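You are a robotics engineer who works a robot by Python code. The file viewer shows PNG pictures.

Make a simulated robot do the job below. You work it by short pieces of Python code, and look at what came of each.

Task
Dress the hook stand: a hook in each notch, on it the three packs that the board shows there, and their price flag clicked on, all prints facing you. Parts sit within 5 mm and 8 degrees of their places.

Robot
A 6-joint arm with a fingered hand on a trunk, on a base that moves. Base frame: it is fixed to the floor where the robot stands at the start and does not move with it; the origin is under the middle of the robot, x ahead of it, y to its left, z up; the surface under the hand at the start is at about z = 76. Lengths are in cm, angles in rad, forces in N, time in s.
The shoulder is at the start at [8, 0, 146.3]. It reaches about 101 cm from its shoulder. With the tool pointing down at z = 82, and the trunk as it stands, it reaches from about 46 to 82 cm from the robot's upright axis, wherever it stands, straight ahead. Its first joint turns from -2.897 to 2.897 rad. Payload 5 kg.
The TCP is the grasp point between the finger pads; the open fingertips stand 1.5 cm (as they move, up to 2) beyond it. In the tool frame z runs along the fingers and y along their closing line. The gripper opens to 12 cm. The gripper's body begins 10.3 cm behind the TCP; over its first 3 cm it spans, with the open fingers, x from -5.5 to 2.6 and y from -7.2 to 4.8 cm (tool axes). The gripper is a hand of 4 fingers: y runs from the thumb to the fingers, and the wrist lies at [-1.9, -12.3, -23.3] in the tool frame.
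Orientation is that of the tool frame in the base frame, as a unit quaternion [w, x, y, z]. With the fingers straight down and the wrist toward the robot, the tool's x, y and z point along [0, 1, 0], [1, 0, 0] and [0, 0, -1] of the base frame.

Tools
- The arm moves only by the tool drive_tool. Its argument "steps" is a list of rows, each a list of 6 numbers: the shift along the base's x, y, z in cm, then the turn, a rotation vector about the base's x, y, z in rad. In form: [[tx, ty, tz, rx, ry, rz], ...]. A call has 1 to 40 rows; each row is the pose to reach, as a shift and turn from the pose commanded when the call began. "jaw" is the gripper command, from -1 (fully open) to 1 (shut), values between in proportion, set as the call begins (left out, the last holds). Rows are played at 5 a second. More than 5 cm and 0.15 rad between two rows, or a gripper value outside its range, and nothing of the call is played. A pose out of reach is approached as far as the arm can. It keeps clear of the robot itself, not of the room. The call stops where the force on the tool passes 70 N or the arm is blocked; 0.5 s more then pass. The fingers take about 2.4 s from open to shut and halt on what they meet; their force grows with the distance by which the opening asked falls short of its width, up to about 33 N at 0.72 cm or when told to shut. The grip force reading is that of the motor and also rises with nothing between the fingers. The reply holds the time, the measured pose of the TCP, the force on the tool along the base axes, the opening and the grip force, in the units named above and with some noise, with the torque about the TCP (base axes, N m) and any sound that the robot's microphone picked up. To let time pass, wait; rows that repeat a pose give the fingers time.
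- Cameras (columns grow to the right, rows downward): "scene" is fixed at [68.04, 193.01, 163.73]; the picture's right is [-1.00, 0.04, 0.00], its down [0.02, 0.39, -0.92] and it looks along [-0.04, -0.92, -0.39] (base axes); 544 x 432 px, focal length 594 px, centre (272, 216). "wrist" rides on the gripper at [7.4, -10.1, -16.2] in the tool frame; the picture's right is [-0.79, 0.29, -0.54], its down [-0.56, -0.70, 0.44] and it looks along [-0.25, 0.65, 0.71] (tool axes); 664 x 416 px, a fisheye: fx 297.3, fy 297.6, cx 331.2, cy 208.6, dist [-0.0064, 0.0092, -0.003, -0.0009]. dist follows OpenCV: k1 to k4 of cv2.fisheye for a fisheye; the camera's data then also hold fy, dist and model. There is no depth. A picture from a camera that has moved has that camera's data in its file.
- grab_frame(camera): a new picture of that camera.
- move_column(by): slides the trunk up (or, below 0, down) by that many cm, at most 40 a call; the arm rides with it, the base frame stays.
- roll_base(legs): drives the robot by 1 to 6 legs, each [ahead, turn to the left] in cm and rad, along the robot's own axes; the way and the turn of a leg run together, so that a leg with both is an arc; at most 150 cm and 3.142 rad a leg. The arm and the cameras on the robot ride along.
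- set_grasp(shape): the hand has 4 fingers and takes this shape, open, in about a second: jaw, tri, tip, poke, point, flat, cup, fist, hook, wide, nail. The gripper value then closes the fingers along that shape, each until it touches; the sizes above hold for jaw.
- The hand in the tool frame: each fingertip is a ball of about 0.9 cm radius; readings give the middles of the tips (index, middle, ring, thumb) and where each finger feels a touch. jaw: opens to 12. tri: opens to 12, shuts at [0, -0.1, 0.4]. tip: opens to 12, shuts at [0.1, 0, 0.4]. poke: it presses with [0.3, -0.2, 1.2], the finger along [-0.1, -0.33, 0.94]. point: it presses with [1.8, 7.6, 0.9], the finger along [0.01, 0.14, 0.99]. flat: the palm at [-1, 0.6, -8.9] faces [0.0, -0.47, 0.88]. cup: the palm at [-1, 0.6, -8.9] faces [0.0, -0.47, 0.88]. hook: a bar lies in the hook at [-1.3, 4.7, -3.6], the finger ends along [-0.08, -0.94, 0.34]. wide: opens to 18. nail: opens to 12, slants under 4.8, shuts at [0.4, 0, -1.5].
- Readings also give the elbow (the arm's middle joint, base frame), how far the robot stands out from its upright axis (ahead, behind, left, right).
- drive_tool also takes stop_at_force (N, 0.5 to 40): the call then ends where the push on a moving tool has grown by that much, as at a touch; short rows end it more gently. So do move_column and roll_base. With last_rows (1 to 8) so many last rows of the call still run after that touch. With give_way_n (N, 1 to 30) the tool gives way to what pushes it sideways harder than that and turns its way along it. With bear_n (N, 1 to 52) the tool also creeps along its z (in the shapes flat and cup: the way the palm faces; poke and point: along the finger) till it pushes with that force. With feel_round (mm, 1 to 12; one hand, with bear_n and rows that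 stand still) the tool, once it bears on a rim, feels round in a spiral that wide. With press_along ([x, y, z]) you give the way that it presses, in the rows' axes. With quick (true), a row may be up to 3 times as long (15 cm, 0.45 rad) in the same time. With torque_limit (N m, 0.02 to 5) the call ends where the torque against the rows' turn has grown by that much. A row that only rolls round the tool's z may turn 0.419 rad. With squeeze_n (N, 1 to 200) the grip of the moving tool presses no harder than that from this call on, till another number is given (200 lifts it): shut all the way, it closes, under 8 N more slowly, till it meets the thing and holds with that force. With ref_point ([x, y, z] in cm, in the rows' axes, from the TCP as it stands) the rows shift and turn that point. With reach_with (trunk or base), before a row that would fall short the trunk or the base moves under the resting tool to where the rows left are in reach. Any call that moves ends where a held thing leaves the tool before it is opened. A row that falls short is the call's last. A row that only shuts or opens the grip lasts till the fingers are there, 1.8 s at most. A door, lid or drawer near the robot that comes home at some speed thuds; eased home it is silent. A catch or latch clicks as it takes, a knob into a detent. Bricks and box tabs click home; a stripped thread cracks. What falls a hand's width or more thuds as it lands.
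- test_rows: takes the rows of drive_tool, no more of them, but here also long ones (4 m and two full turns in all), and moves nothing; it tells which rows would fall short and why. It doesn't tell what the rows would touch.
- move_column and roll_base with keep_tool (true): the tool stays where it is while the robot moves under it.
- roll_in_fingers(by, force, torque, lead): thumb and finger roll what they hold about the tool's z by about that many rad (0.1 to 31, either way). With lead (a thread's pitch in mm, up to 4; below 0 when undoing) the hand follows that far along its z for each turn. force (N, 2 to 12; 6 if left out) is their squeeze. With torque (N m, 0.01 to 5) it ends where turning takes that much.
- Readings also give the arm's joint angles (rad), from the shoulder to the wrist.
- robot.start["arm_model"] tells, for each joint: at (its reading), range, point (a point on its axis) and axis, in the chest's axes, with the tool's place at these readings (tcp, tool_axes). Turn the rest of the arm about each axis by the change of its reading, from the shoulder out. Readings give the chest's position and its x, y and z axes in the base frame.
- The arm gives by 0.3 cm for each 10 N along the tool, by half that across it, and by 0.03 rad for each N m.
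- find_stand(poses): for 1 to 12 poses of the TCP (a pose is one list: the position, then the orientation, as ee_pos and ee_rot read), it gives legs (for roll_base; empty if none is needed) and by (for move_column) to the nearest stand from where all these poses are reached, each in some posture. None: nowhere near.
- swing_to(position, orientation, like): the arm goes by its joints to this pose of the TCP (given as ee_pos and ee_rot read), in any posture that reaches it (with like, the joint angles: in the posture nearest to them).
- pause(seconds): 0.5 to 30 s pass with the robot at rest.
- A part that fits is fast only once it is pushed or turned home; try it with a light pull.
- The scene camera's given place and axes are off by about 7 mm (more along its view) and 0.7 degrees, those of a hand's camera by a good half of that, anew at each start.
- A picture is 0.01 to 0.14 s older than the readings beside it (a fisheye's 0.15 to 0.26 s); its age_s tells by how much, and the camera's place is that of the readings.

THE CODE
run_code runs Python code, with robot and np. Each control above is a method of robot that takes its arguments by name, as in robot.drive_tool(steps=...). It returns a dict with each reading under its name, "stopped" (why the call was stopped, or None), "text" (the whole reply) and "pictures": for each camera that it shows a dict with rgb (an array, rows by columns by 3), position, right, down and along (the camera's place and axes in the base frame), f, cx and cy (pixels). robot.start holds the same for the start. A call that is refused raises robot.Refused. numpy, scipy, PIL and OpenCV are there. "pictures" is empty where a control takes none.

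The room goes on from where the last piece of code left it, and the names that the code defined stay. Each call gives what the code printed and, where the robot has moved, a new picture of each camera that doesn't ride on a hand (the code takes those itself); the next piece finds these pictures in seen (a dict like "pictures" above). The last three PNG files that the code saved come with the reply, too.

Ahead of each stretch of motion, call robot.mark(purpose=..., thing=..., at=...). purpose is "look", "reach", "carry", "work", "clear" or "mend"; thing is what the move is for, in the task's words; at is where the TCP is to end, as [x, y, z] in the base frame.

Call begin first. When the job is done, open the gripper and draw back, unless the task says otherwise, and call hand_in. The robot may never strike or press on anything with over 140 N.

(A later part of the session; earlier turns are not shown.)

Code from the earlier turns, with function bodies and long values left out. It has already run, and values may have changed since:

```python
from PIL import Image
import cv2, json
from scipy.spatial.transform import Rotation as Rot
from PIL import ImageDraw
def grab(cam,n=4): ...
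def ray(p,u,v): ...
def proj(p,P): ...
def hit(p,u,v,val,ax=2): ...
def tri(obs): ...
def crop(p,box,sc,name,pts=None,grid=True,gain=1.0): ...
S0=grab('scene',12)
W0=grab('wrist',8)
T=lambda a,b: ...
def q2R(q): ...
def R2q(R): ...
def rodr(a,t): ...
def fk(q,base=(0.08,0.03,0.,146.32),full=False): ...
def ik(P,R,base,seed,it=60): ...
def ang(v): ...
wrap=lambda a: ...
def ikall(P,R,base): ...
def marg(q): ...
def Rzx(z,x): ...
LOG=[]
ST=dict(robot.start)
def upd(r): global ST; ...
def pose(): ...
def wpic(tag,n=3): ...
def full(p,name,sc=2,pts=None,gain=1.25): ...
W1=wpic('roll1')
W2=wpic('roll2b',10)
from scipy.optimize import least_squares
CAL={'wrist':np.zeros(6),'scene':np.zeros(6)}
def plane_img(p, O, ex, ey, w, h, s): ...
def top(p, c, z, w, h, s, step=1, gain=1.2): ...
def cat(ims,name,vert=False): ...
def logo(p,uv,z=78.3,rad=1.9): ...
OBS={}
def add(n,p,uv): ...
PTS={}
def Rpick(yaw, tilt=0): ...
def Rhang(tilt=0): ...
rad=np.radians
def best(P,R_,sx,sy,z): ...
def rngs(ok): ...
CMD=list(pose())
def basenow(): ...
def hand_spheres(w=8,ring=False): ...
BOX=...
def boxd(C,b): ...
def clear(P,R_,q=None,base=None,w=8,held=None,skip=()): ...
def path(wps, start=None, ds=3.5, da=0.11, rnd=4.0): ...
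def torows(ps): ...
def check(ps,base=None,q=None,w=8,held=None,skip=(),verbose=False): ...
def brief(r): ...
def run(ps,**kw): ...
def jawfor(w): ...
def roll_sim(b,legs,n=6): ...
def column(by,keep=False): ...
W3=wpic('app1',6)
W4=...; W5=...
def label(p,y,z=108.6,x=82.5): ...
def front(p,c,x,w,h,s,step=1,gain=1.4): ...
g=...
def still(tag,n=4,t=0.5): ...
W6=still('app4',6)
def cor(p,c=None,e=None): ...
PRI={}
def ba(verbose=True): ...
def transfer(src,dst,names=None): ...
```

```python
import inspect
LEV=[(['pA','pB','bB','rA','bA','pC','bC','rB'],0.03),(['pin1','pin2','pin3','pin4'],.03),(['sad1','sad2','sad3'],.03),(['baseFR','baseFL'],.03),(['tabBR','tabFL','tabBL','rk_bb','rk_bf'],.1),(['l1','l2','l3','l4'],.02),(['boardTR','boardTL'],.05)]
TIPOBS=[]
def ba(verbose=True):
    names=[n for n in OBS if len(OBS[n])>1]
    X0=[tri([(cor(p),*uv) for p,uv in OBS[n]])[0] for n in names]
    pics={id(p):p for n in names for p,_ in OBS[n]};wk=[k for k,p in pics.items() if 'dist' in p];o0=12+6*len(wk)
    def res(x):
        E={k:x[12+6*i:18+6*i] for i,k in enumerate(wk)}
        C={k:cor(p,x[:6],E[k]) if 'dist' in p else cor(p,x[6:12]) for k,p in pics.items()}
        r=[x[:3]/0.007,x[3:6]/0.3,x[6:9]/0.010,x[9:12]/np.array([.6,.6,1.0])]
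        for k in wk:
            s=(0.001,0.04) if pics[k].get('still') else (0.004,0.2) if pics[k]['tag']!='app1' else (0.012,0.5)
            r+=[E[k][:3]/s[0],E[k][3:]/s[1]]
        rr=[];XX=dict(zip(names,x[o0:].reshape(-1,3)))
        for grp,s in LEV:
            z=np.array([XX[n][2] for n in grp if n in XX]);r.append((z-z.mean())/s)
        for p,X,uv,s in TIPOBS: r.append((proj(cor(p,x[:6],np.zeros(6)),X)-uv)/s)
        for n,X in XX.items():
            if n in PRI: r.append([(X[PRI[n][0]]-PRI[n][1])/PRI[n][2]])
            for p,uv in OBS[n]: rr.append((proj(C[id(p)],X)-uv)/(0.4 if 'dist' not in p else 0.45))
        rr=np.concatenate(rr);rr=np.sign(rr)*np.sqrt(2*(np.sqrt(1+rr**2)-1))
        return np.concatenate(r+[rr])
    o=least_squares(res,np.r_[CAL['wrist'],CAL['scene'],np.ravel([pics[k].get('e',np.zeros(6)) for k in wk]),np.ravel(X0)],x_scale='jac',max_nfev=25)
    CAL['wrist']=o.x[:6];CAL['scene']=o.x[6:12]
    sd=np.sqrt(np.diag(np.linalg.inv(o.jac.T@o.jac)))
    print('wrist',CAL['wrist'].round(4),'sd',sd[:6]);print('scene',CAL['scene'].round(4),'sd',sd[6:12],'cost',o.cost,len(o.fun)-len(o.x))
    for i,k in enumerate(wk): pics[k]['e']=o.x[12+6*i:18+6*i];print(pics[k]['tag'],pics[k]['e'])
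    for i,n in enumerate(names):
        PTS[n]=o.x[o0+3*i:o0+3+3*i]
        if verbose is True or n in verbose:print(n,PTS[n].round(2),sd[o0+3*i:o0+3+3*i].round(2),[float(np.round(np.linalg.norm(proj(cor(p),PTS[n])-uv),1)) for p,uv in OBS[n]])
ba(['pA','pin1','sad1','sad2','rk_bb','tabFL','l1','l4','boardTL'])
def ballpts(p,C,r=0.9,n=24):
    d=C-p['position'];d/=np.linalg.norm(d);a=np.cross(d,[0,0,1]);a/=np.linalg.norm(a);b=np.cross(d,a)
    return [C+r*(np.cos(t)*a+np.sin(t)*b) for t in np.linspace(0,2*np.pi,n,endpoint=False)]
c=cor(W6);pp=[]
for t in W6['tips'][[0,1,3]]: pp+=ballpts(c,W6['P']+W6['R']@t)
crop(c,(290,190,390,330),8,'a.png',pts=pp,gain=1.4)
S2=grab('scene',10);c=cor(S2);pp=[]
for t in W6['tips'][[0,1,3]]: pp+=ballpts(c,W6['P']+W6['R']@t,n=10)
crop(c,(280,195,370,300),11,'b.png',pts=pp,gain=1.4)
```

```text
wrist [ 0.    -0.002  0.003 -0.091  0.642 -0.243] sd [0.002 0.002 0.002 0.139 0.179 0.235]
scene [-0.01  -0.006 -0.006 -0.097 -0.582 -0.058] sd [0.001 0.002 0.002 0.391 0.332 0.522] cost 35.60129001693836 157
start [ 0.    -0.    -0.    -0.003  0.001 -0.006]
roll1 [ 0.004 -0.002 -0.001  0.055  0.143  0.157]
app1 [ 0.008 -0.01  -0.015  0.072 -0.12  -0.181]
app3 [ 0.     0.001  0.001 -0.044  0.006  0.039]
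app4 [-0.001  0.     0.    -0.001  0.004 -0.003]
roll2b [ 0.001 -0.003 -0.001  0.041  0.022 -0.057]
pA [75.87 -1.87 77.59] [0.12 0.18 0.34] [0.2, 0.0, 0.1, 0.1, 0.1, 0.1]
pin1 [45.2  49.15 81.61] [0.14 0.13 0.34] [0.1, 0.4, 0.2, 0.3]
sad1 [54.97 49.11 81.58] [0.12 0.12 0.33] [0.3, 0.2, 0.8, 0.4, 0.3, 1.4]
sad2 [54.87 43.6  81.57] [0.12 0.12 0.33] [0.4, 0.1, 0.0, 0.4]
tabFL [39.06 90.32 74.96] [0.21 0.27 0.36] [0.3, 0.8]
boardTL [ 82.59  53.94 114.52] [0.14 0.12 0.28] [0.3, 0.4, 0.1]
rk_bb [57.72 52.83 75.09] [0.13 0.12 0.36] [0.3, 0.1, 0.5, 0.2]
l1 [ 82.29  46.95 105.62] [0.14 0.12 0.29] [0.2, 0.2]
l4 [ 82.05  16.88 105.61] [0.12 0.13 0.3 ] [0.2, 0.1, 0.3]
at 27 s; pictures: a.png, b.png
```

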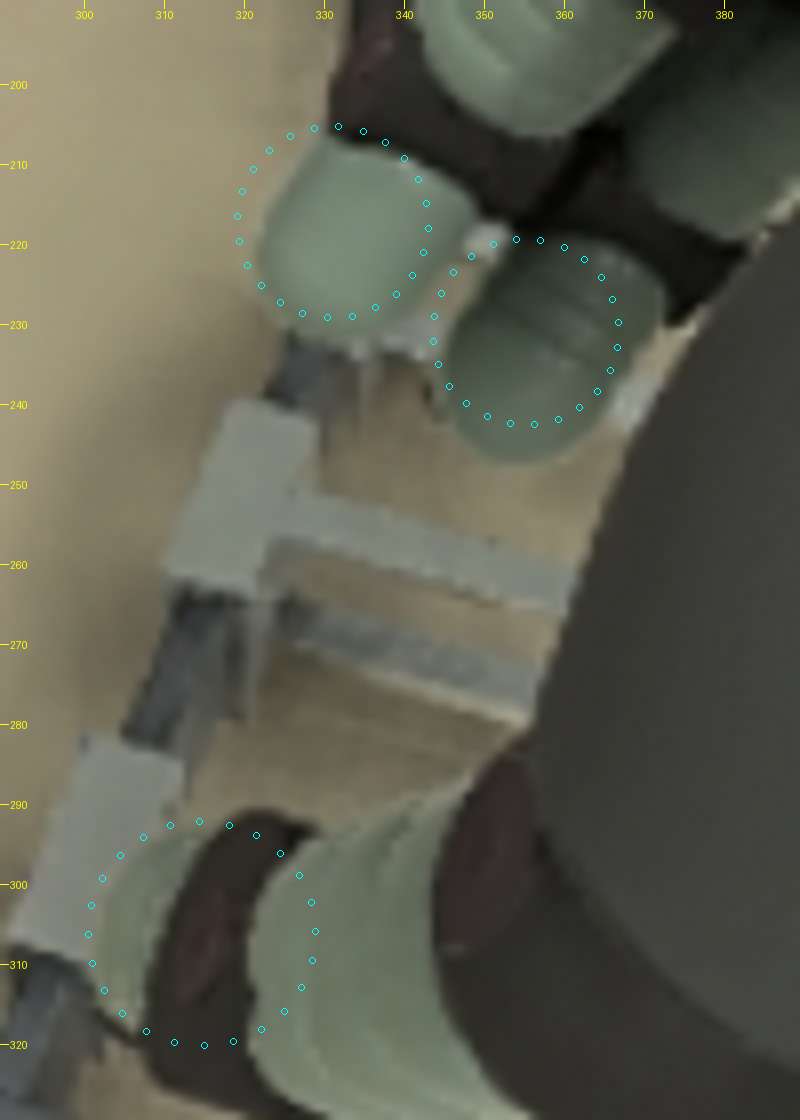

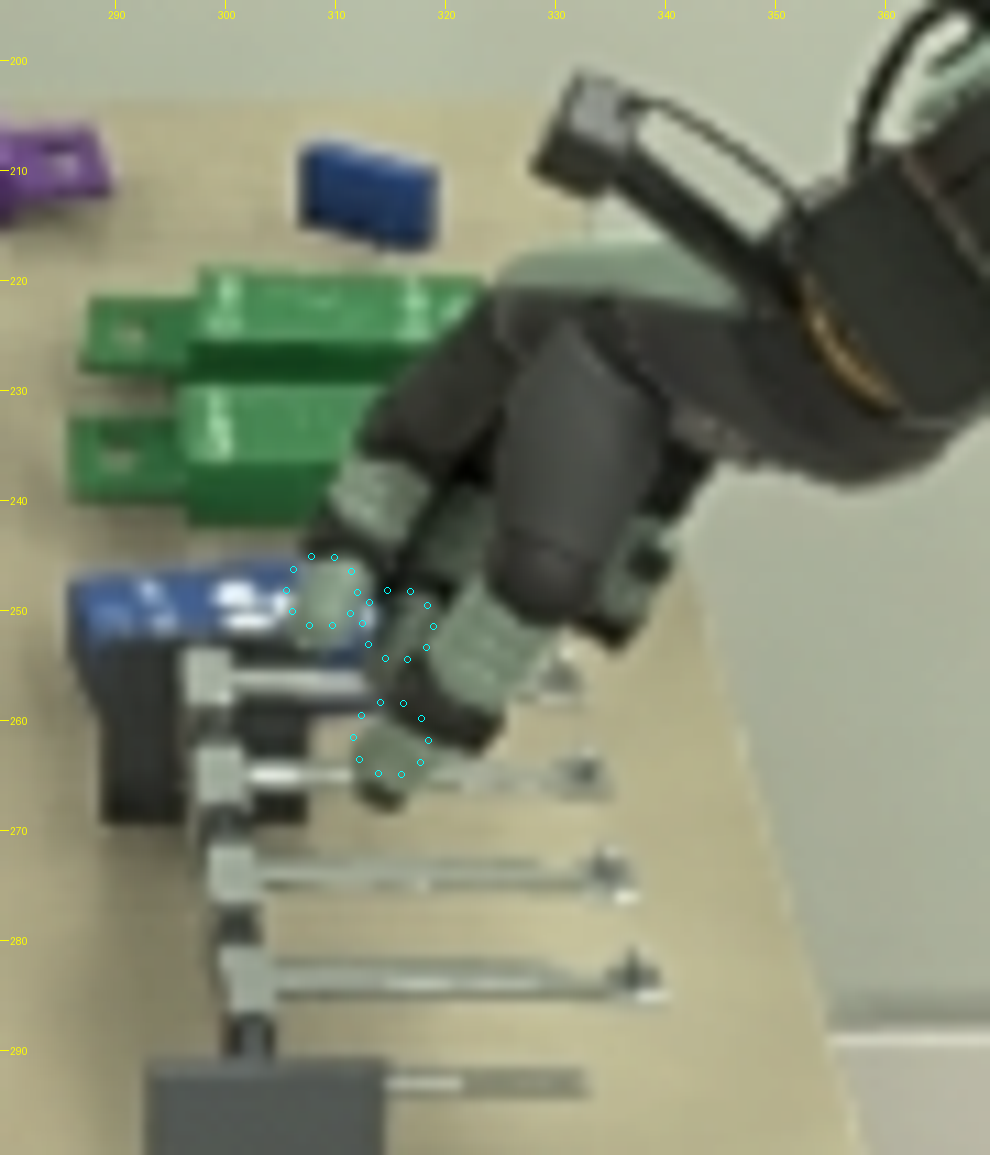

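```python
TIPOBS[:]=[(W6,W6['P']+W6['R']@W6['tips'][0],np.array([332.3,220.3]),1.0),(W6,W6['P']+W6['R']@W6['tips'][1],np.array([355.3,235.0]),1.0)]
ba(['pA','pin1','pin2','pin3','pin4','sad1','sad2','sad3','rk_bb','rk_of','tabFL','l1','l2','l3','l4','boardTL'])
xr=PTS['l1'][0]-3.6
cat([front(cor(p),(32,101),xr,46,8,28,gain=1.7) for p in (W0,W1,W3,W6)],'a.png',True)
def side(p,c,y,w,h,s,step=1,gain=1.4):
    im,P=plane_img(p,[c[0],y,c[1]],[-1,0,0],[0,0,-1],w,h,s)
    im=Image.fromarray(np.clip(im*gain,0,255).astype(np.uint8));d=ImageDraw.Draw(im,'RGBA')
    for x in np.arange(np.ceil((c[0]-w/2)/step)*step,c[0]+w/2,step):
        u=(c[0]+w/2-x)*s;d.line([(u,0),(u,h*s)],fill=(255,255,0,50));d.text((u-6,0),'%g'%x,fill='yellow')
    for z in np.arange(np.ceil((c[1]-h/2)/step)*step,c[1]+h/2,step):
        v=(c[1]+h/2-z)*s;d.line([(0,v),(w*s,v)],fill=(255,255,0,50));d.text((0,v-5),'%g'%z,fill='yellow')
    return im
cat([cat([side(cor(S0),(51,80),PTS['sad1'][1],16,9,45),side(cor(S0),(80.5,101),53,9,9,45)],None),cat([side(cor(W6),(53,80),PTS['sad2'][1],9,9,45),side(cor(W1),(51,80),PTS['sad1'][1],16,9,45)],None)],'b.png',True)
b=basenow()
for t in (16,20,24,28):
    Rh=Rpick(0,rad(t))
    print(t,[[round(float(best(P,Rh,21.5,40.9,z)),2) for P in ([50.3,49,81.5],[50.3,32.5,81.5],[52,49,88],[52,32,88],[68,47,104],[74,47,104.5],[74,17,104.5])] for z in (154.3,156)])
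```

```text
wrist [ 0.    -0.002  0.002 -0.123  0.417 -0.349] sd [0.002 0.002 0.002 0.071 0.071 0.185]
scene [-0.01  -0.007 -0.007 -0.014 -0.784  0.359] sd [0.001 0.002 0.002 0.348 0.285 0.413] cost 37.22225207925269 161
start [ 0.    -0.    -0.    -0.003 -0.001 -0.007]
roll1 [ 0.004 -0.002 -0.001  0.113  0.195  0.185]
app1 [ 0.008 -0.01  -0.015  0.078 -0.086 -0.17 ]
app3 [ 0.     0.001  0.001 -0.04   0.011  0.032]
app4 [-0.001  0.     0.     0.001  0.01  -0.006]
roll2b [-0.    -0.002 -0.002  0.097  0.092 -0.043]
pA [75.89 -1.74 77.92] [0.11 0.15 0.22] [0.2, 0.0, 0.1, 0.1, 0.1, 0.1]
pin1 [45.26 49.11 81.95] [0.09 0.13 0.21] [0.1, 0.4, 0.2, 0.3]
pin2 [45.24 43.6  81.95] [0.09 0.13 0.21] [0.1, 0.1, 0.2, 0.1]
pin3 [45.24 38.05 81.94] [0.1  0.14 0.21] [0.1, 0.2, 0.2]
pin4 [45.19 32.56 81.95] [0.12 0.14 0.21] [0.1, 0.1]
sad1 [55.   49.07 81.92] [0.08 0.12 0.2 ] [0.3, 0.2, 0.8, 0.4, 0.3, 1.4]
sad2 [54.91 43.59 81.9 ] [0.08 0.12 0.2 ] [0.4, 0.1, 0.0, 0.4]
sad3 [54.91 38.02 81.91] [0.1  0.13 0.2 ] [0.3, 0.3]
tabFL [39.11 90.12 75.29] [0.16 0.24 0.25] [0.4, 0.9]
boardTL [ 82.53  53.93 114.74] [0.12 0.12 0.2 ] [0.3, 0.3, 0.1]
rk_of [51.76 52.84 81.54] [0.08 0.12 0.23] [0.2, 0.7, 0.4, 0.7, 0.5, 0.3]
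rk_bb [57.74 52.77 75.43] [0.08 0.12 0.25] [0.3, 0.1, 0.5, 0.2]
l1 [ 82.23  46.96 105.87] [0.11 0.12 0.2 ] [0.3, 0.2]
l2 [ 82.16  37.01 105.87] [0.11 0.12 0.2 ] [0.1, 0.1]
l3 [ 82.11  26.98 105.86] [0.11 0.11 0.2 ] [0.4, 0.2, 0.2]
l4 [ 82.03  16.99 105.86] [0.11 0.11 0.2 ] [0.2, 0.1, 0.3]
16 [[0.32, 0.72, 0.18, 0.59, 0.04, 0.1, 0.45], [0.36, 0.75, 0.22, 0.63, 0.07, 0.13, 0.49]]
20 [[0.34, 0.75, 0.22, 0.66, 0.09, 0.15, 0.51], [0.38, 0.77, 0.26, 0.69, 0.12, 0.18, 0.55]]
24 [[0.37, 0.72, 0.25, 0.66, 0.14, 0.2, 0.58], [0.41, 0.74, 0.29, 0.72, 0.17, 0.23, 0.62]]
28 [[0.39, 0.68, 0.28, 0.67, 0.19, 0.25, 0.65], [0.43, 0.64, 0.31, 0.7, 0.23, 0.28, 0.69]]
at 27 s; pictures: a.png, b.png
```

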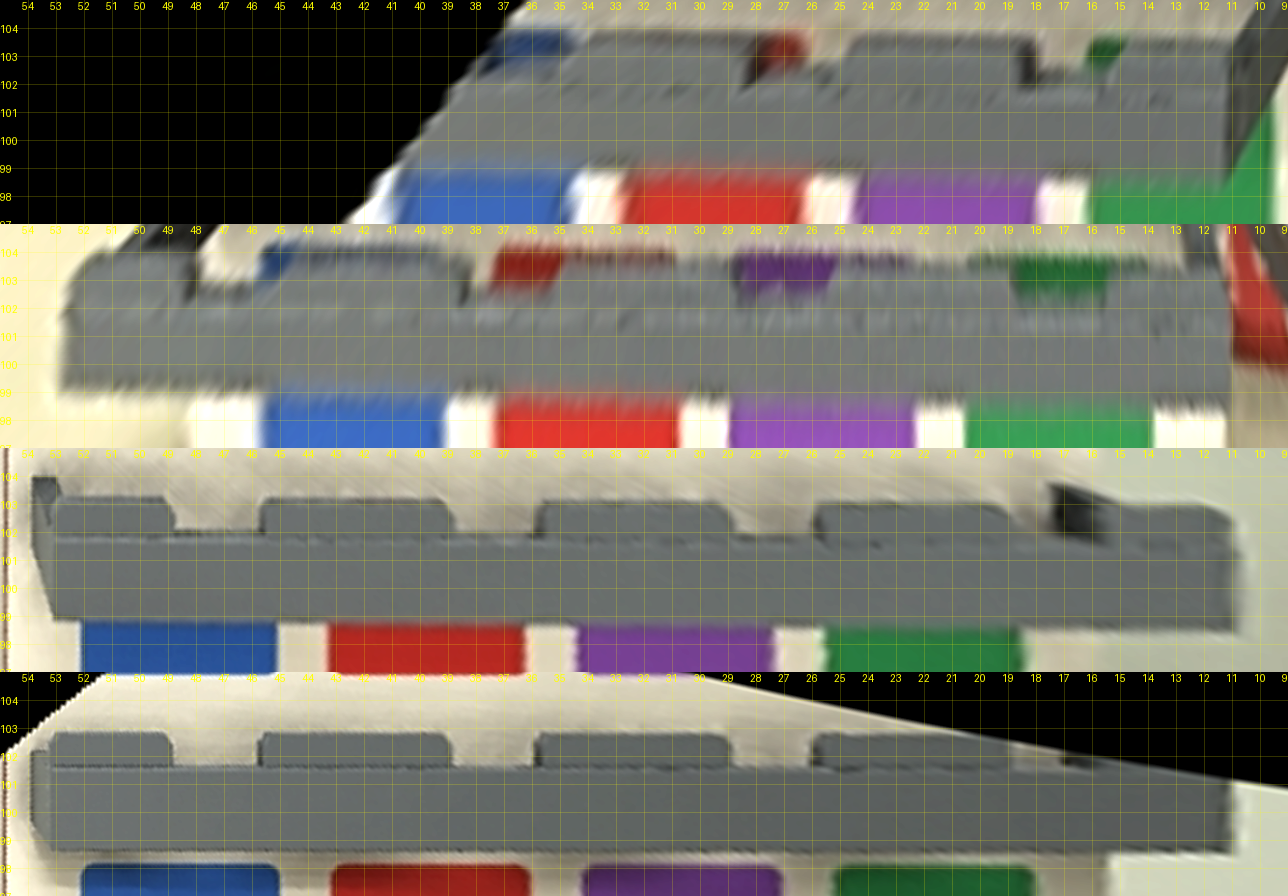

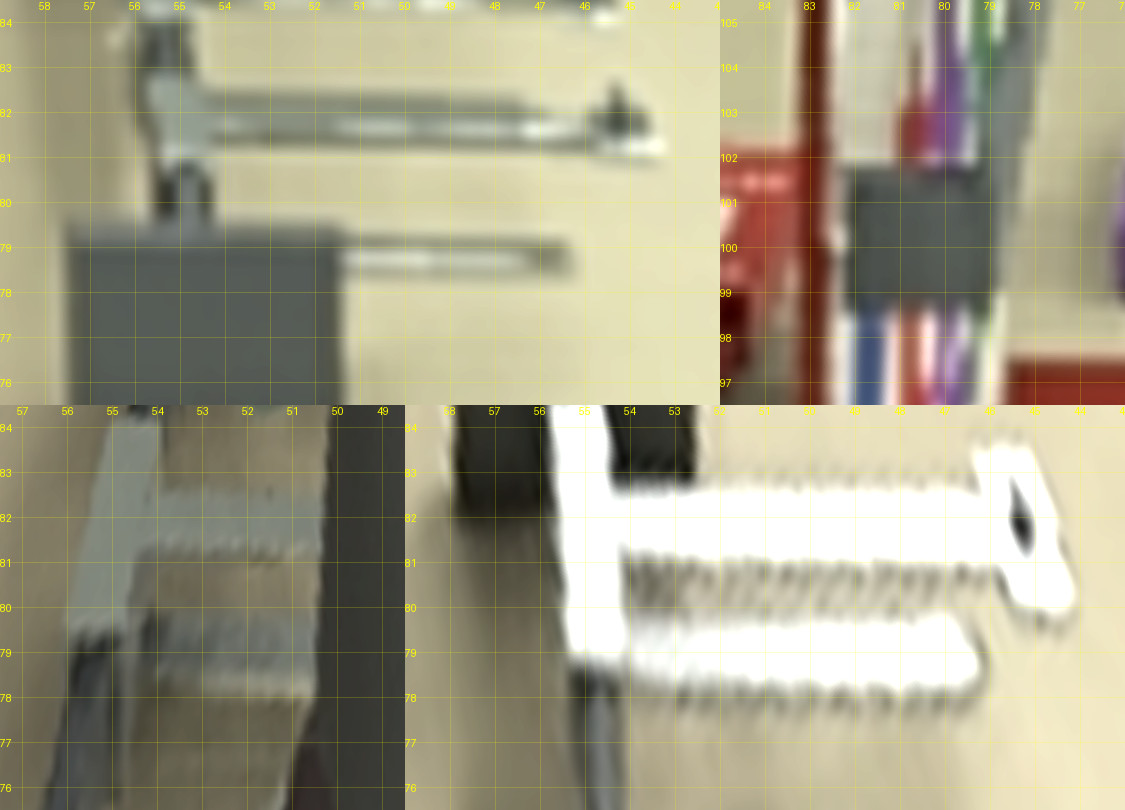

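```python
ZT=75.45
BOX['table'][1][2]=ZT
def test(ps):
    r=robot.test_rows(steps=torows(ps[:40]));print('test:',r['text'][:400])
RH=Rpick(rad(-0.3),rad(18))
G1=np.array([50.6,49.0,81.95])
ps=path([(G1+[0,0,3.5],RH),(G1,RH)],ds=2,rnd=1.5);check(ps,w=2.6);test(ps)
robot.mark(purpose='reach',thing='hook 1',at=G1.tolist())
run(ps,jaw=jawfor(2.7),stop_at_force=6)
W7=still('hook1 open');S3=grab('scene',8);print(ST['fingertips'])
crop(cor(W7),(240,170,420,350),6,'a.png',gain=1.5)
crop(cor(S3),(280,235,360,315),12,'b.png',gain=1.4)
```

```text
6 rows; margin (0.24, 'j', 5, 'row', 1) clear (-0.5, 'rack', 'tip', 5) maxstep 0.06 q [-0.   -0.19  0.    1.57 -0.64 -1.68  2.5 ]
test: every row is in reach
fingertips at the last pose, as now bent (base frame): [[51.6, 45.6, 81.8], [49.5, 45.6, 81.2], [45.3, 49.9, 87.1], [50.5, 52.6, 81.7]]
ee_pos=[50.47, 49.2, 81.98] force=[0.0, 1.1, 1.7] torque=[-0.09, -0.05, -0.03] grip_width=2.5 gripper_force=0.1  {'touch': [None, [-1.18, 4.95, -0.57], None, None], "joints allow a turn about the tool's z of": [0.698, -0.349]}
  err [-0.13  0.2   0.03] [-0.002  0.003  0.003]
hook1 open pos [50.47, 49.17, 81.94] F [-0.7, 3.5, 1.6] T [-0.08, 0.03, -0.03] w 2.57
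[[1.1, 2.18, 0.46], [-1.17, 2.12, 0.39], [-3.31, -0.83, -6.51], [0.05, -2.33, 0.34]]
at 32 s; pictures: scene, a.png, b.png
```

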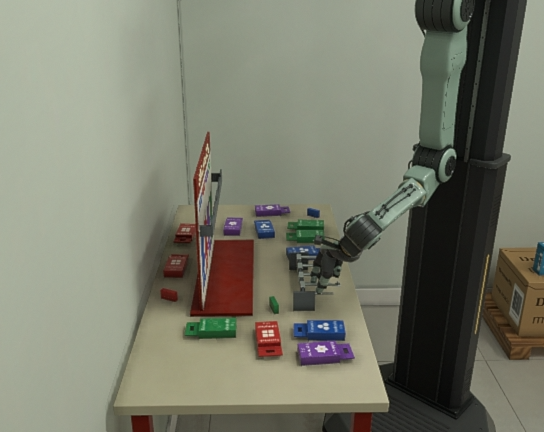

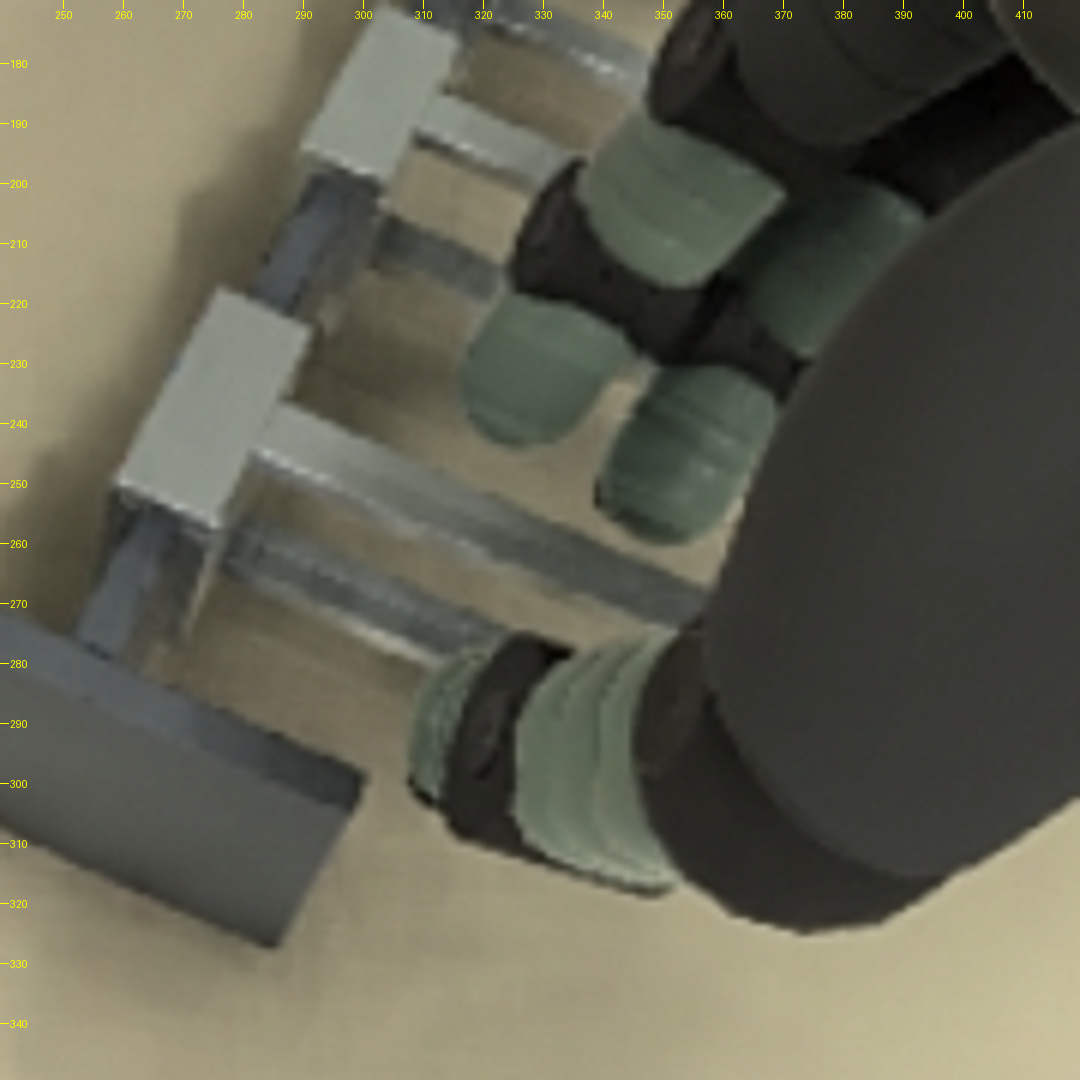

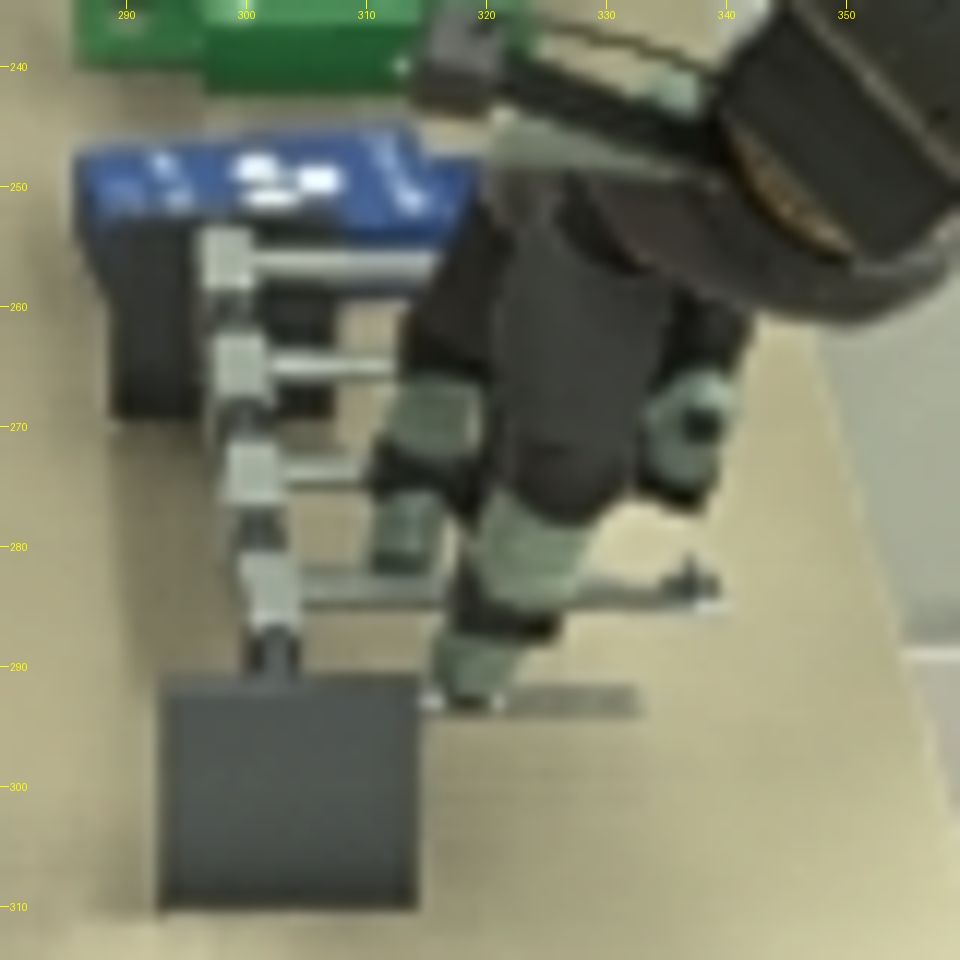

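```python
for n,uv in [('sad1',(275.7,236.7)),('sad2',(303.1,184.7)),('rk_of',(297.5,305)),('rk_bf',(286,327.5))]:
    print(n,proj(cor(W7),PTS[n]),uv)
def hold(n=1): return [(CMD[0].copy(),CMD[1].copy())]*n
robot.mark(purpose='reach',thing='hook 1',at=G1.tolist())
r=run([(CMD[0]+[0,0.1,0.05],CMD[1])],jaw=1,squeeze_n=20);print(r['fingertips'])
W8=still('hook1 shut');S4=grab('scene',8);print(ST['text'])
crop(cor(W8),(240,170,420,350),6,'a.png',gain=1.5)
crop(cor(S4),(280,235,360,315),12,'b.png',gain=1.4)
```

```text
sad1 [272.312 235.541] (275.7, 236.7)
sad2 [300.772 184.706] (303.1, 184.7)
rk_of [295.322 302.865] (297.5, 305)
rk_bf [283.166 326.306] (286, 327.5)
ee_pos=[50.45, 49.24, 82.01] force=[0.4, -0.8, -0.1] torque=[-0.03, -0.02, -0.04] grip_width=0.77 gripper_force=0.1  {'touch': [[1.18, 0.29, 0.49], None, None, [0.13, -0.61, 0.24]], "joints allow a turn about the tool's z of": [0.698, -0.349]}
  err [-0.15  0.14  0.01] [0.001 0.003 0.001]
[[1.19, 1.19, 0.5], [-1.06, 1.14, 0.53], [-3.31, -0.83, -6.51], [-0.02, -1.48, 0.39]]
hook1 shut pos [50.37, 49.18, 82.1] F [0.5, 1.0, 0.4] T [0.0, 0.0, -0.03] w 0.35
time: 33.4
ee_pos: [50.37, 49.18, 82.1]
ee_rot: [0.0, 0.988, -0.002, 0.155]
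force: [0.5, 1.0, 0.4]
mean force: [-0.2, -0.04, 0.1]
torque: [0.0, 0.0, -0.03]
grip_width: 0.35
gripper_force: 20.0
shape: tri
fingertips: [[1.18, 0.9, 0.48], [-1.15, 0.69, 0.36], [-3.27, -0.74, -6.67], [-0.06, -1.2, 0.27]]
touch: [[1.24, 0.28, 0.4], [-1.02, 0.28, -0.3], -, [0.07, -0.53, 0.1]]
joint angles: [-0.009, -0.192, 0.0, 1.58, -0.642, -1.691, 2.503]
elbow: [18.57, 38.07, 113.39]
trunk travel left (down, up): [-82.3, 1.7]
robot x, y, heading: [15.88, 35.37, 0.797]
stands out: [45.5, 29.6, 33.8, 33.8]
chest position: [15.85, 35.2, 154.35]
chest axes: [[0.7024, 0.7118, -0.0001], [-0.7118, 0.7024, 0.0001], [0.0001, 0.0, 1.0]]
at 33 s; pictures: scene, a.png, b.png
```

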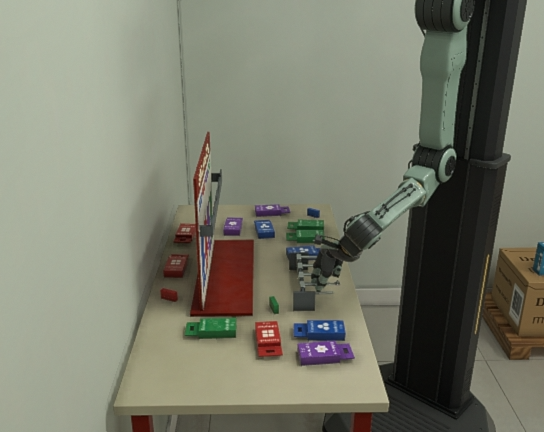

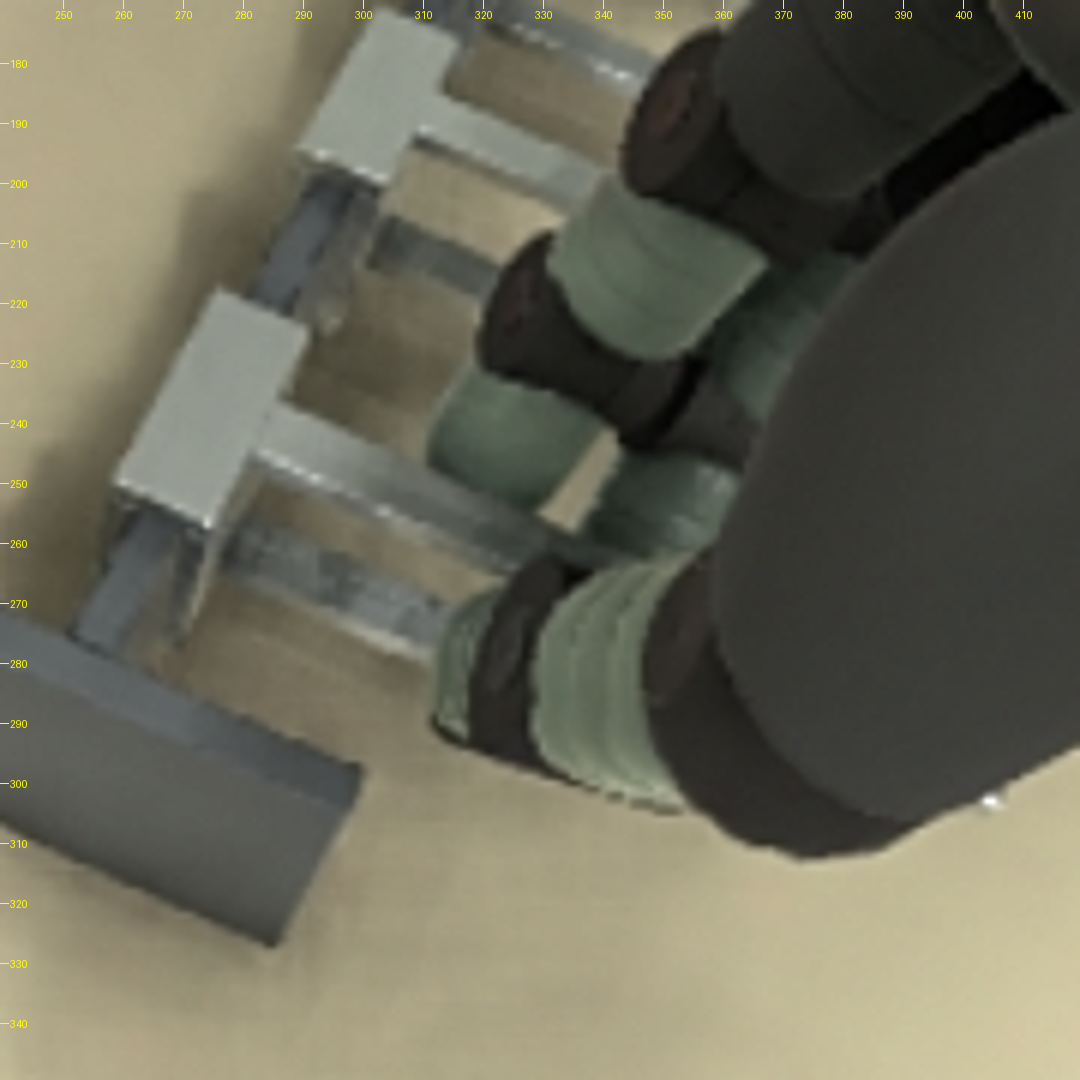

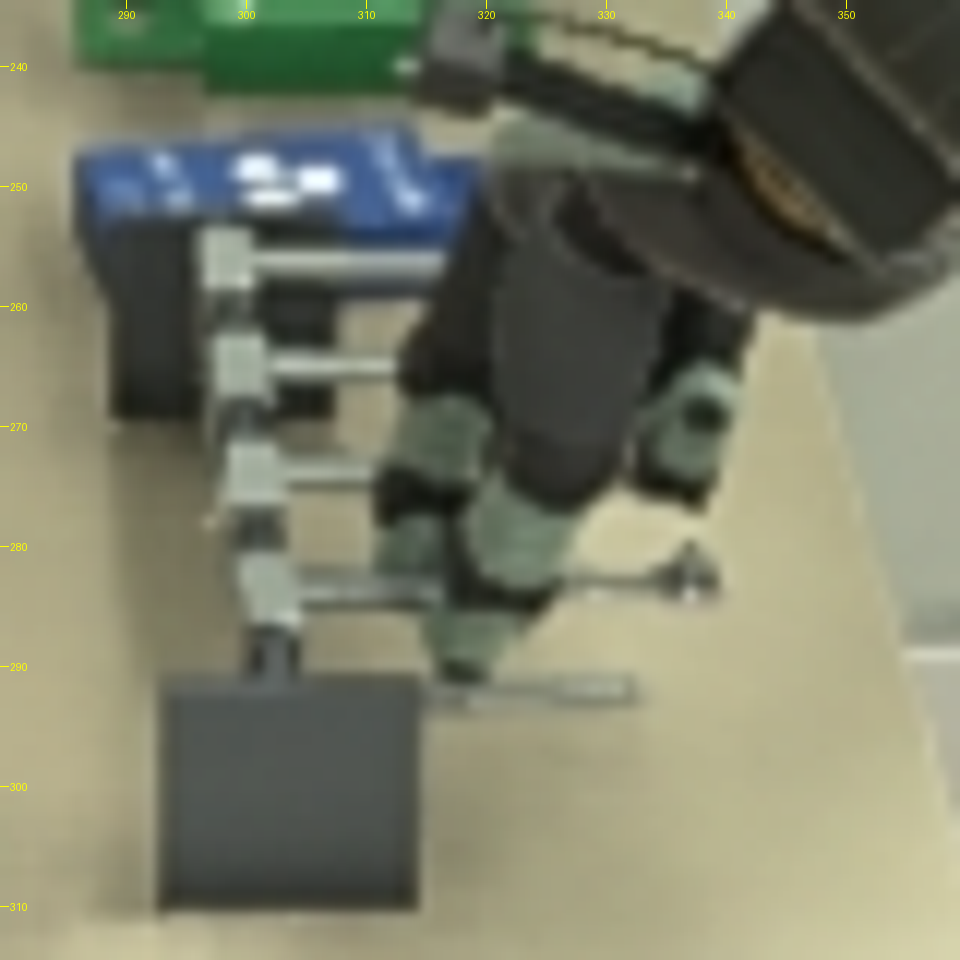

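```python
for n,uv in [('sad1',(275.7,236.7)),('sad2',(303.1,184.7)),('rk_of',(297.5,305)),('rk_bf',(286,327.5))]: add(n,W7,uv)
PRI['sad1']=(2,82.08,0.1)
ba(['pA','pin1','pin2','pin3','pin4','sad1','sad2','sad3','rk_bb','rk_of','tabFL','l1','l2','l3','l4','boardTL'])
for W in LOG:
    Rc=np.array([W['right'],W['down'],W['along']]).T
    print(W['tag'],W['R'].T@(W['position']-W['P']),Rot.from_matrix(W['R'].T@Rc).as_rotvec())
robot.mark(purpose='carry',thing='hook 1',at=[72,47,105.5])
r=run(path([(CMD[0]+[0,0,3.6],CMD[1])],ds=1.2),stop_at_force=8);print(r.get('touch'))
if not r['stopped']:
    ps=path([(np.array([53,48.8,92]),RH),(np.array([66,47.2,104]),RH),(np.array([72,47,105]),RH)])
    check(ps,w=1);run(ps)
    W9=still('hook1 pre');S5=grab('scene',8);print(ST.get('touch'))
    crop(cor(W9),(180,130,420,350),5,'a.png',gain=1.5)
    crop(cor(S5),(190,170,280,250),12,'b.png',gain=1.4)
```

```text
wrist [-0.    -0.002  0.002 -0.147  0.367 -0.545] sd [0.002 0.002 0.002 0.07  0.067 0.129]
scene [-0.01  -0.006 -0.006  0.035 -0.853  0.166] sd [0.001 0.002 0.002 0.345 0.267 0.382] cost 43.35270114149022 170
start [ 0.    -0.    -0.    -0.004 -0.002 -0.011]
roll1 [ 0.004 -0.003 -0.001  0.107  0.163  0.186]
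app1 [ 0.009 -0.01  -0.015  0.155 -0.052 -0.171]
app3 [-0.     0.001  0.001  0.028 -0.004 -0.016]
app4 [-0.001  0.001  0.     0.044  0.022 -0.013]
roll2b [ 0.001 -0.002 -0.001  0.091  0.03  -0.02 ]
hook1 open [ 0.    -0.001  0.    -0.046 -0.021  0.01 ]
pA [75.77 -1.68 78.05] [0.09 0.12 0.13] [0.2, 0.0, 0.1, 0.1, 0.1, 0.1]
pin1 [45.15 49.2  82.08] [0.08 0.1  0.13] [0.1, 0.4, 0.2, 0.3]
pin2 [45.12 43.69 82.08] [0.08 0.1  0.13] [0.1, 0.1, 0.2, 0.1]
pin3 [45.13 38.14 82.07] [0.09 0.11 0.13] [0.1, 0.2, 0.2]
pin4 [45.07 32.65 82.08] [0.11 0.12 0.13] [0.1, 0.1]
sad1 [54.87 49.17 82.1 ] [0.06 0.08 0.09] [0.3, 0.1, 0.6, 0.2, 0.3, 1.5, 0.4]
sad2 [54.82 43.66 82.09] [0.06 0.09 0.09] [0.3, 0.1, 0.3, 0.7, 0.5]
sad3 [54.8  38.1  82.09] [0.09 0.11 0.09] [0.2, 0.3]
tabFL [39.01 90.26 75.43] [0.15 0.21 0.17] [0.4, 0.9]
boardTL [ 82.43  54.02 114.88] [0.11 0.1  0.13] [0.3, 0.3, 0.1]
rk_of [51.67 52.95 81.59] [0.06 0.09 0.14] [0.5, 0.5, 0.6, 0.5, 0.5, 0.6, 0.4]
rk_bb [57.64 52.88 75.58] [0.07 0.09 0.17] [0.3, 0.1, 0.4, 0.2]
l1 [ 82.15  47.05 106.  ] [0.1  0.1  0.13] [0.3, 0.3]
l2 [ 82.07  37.09 106.  ] [0.1  0.1  0.13] [0.1, 0.1]
l3 [ 82.01  27.05 105.99] [0.09 0.1  0.13] [0.5, 0.2, 0.1]
l4 [ 81.93  17.05 105.99] [0.1  0.1  0.13] [0.2, 0.1, 0.3]
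start [  7.385  -9.905 -16.037] [-0.614  0.837  2.453]
roll1 [  7.338 -10.182 -16.043] [-0.609  0.836  2.455]
roll2 [  7.472 -10.307 -15.966] [-0.607  0.84   2.451]
roll2b [  7.472 -10.307 -15.966] [-0.607  0.84   2.451]
app1 [  7.506 -10.04  -16.101] [-0.608  0.84   2.455]
app2 [  7.474 -10.214 -16.04 ] [-0.608  0.843  2.455]
app3 [  7.308 -10.149 -16.039] [-0.608  0.839  2.454]
app4 [  7.299 -10.149 -16.044] [-0.607  0.838  2.454]
hook1 open [  7.238 -10.13  -16.185] [-0.607  0.838  2.454]
hook1 shut [  7.341 -10.069 -15.963] [-0.607  0.842  2.455]
ee_pos=[50.3, 49.07, 85.55] force=[0.1, 0.3, -0.2] torque=[0.01, 0.02, 0.01] grip_width=0.16 gripper_force=20.1  {"joints allow a turn about the tool's z of": [0.873, -0.349]}
  err [-0.3  -0.03 -0.05] [0.001 0.003 0.001]
None
10 rows; margin (0.05, 'j', 5, 'row', 6) clear (4.2, 'rack', 'tip', 0) maxstep 0.09 q [ 0.37  0.23  0.    1.78 -0.76 -1.92  1.79]
ee_pos=[71.82, 47.22, 105.18] force=[0.1, 0.0, -0.2] torque=[-0.04, 0.02, 0.0] grip_width=0.16 gripper_force=19.6  {"joints allow a turn about the tool's z of": [0.175, -3.491]}
  err [-0.18  0.22  0.18] [0.001 0.005 0.001]
hook1 pre pos [71.86, 47.22, 105.14] F [-0.5, 0.5, -0.5] T [-0.04, 0.02, -0.03] w 0.16
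None
at 38 s; pictures: scene, a.png, b.png
```

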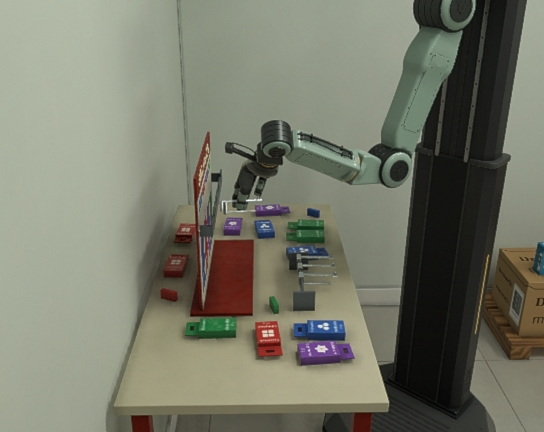

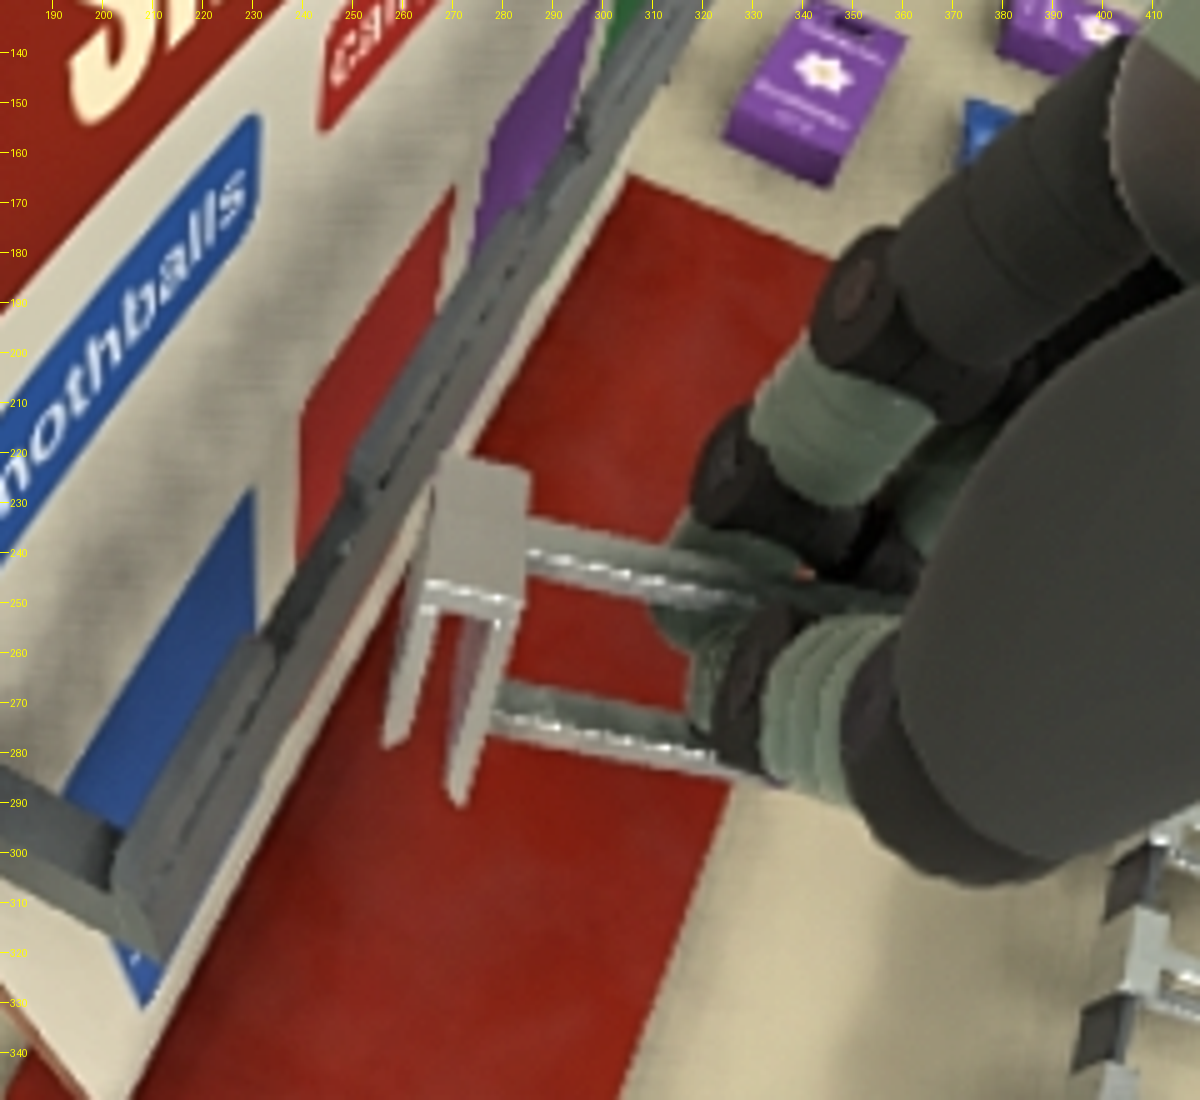

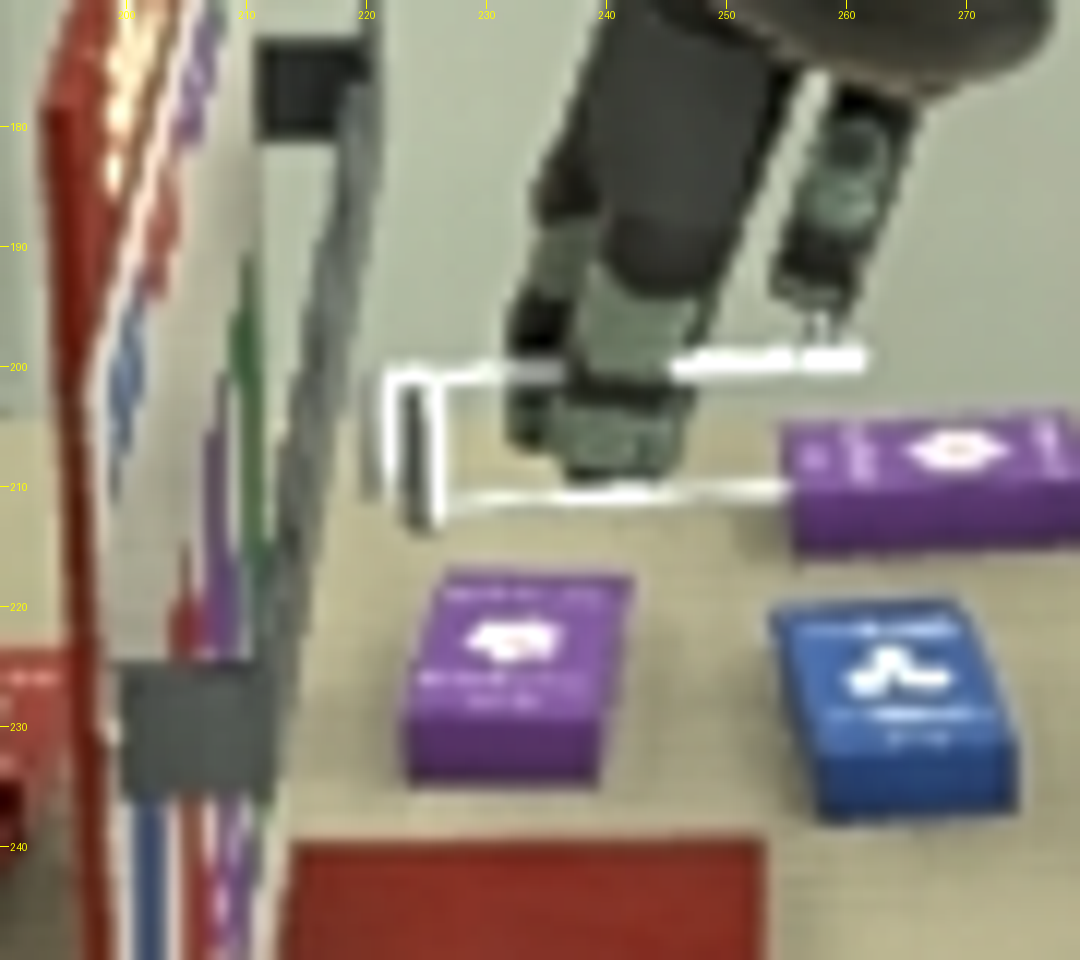

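```python
print(ST['text'])
c=cor(W7)
for uv in [(275.7,217),(292,224),(276.3,257.3),(258.5,249.5),(286.5,235.3),(282,243.5)]: print(hit(c,*uv,82.1)-PTS['sad1'])
print('plate end',hit(c,270,277,49.17+1.5,1)-PTS['sad1'])
W9=wpic('hook1 pre2',12);W9['still']=True
crop(cor(W9),(240,205,350,305),11,'a.png',gain=1.3)
full(cor(W9),'b.png')
crop(cor(S5),(212,185,272,222),20,'c.png',gain=1.0)
```

```text
time: 38.2
ee_pos: [71.86, 47.22, 105.14]
ee_rot: [0.001, 0.988, -0.003, 0.157]
force: [-0.5, 0.5, -0.5]
mean force: [0.27, -0.37, -0.9]
torque: [-0.04, 0.02, -0.03]
grip_width: 0.16
gripper_force: 19.8
shape: tri
fingertips: [[1.24, 0.57, 0.3], [-1.03, 0.43, 0.16], [-3.3, -0.59, -7.79], [0.11, -0.35, 0.08]]
joint angles: [0.37, 0.227, 0.0, 1.787, -0.766, -1.925, 1.792]
elbow: [33.22, 46.27, 115.49]
trunk travel left (down, up): [-82.3, 1.7]
robot x, y, heading: [15.88, 35.38, 0.797]
stands out: [59.1, 29.6, 33.8, 35.3]
chest position: [15.86, 35.21, 154.35]
chest axes: [[0.7024, 0.7118, -0.0001], [-0.7118, 0.7024, 0.0001], [0.0001, 0.0, 1.0]]
[ 0.636 -1.544  0.004]
[-0.66  -1.551  0.004]
[-0.697  1.461  0.004]
[0.612 1.471 0.004]
[-0.665 -0.47   0.004]
[-0.635  0.294  0.004]
plate end [-0.602  1.504 -3.28 ]
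at 38 s; pictures: a.png, b.png, c.png
```

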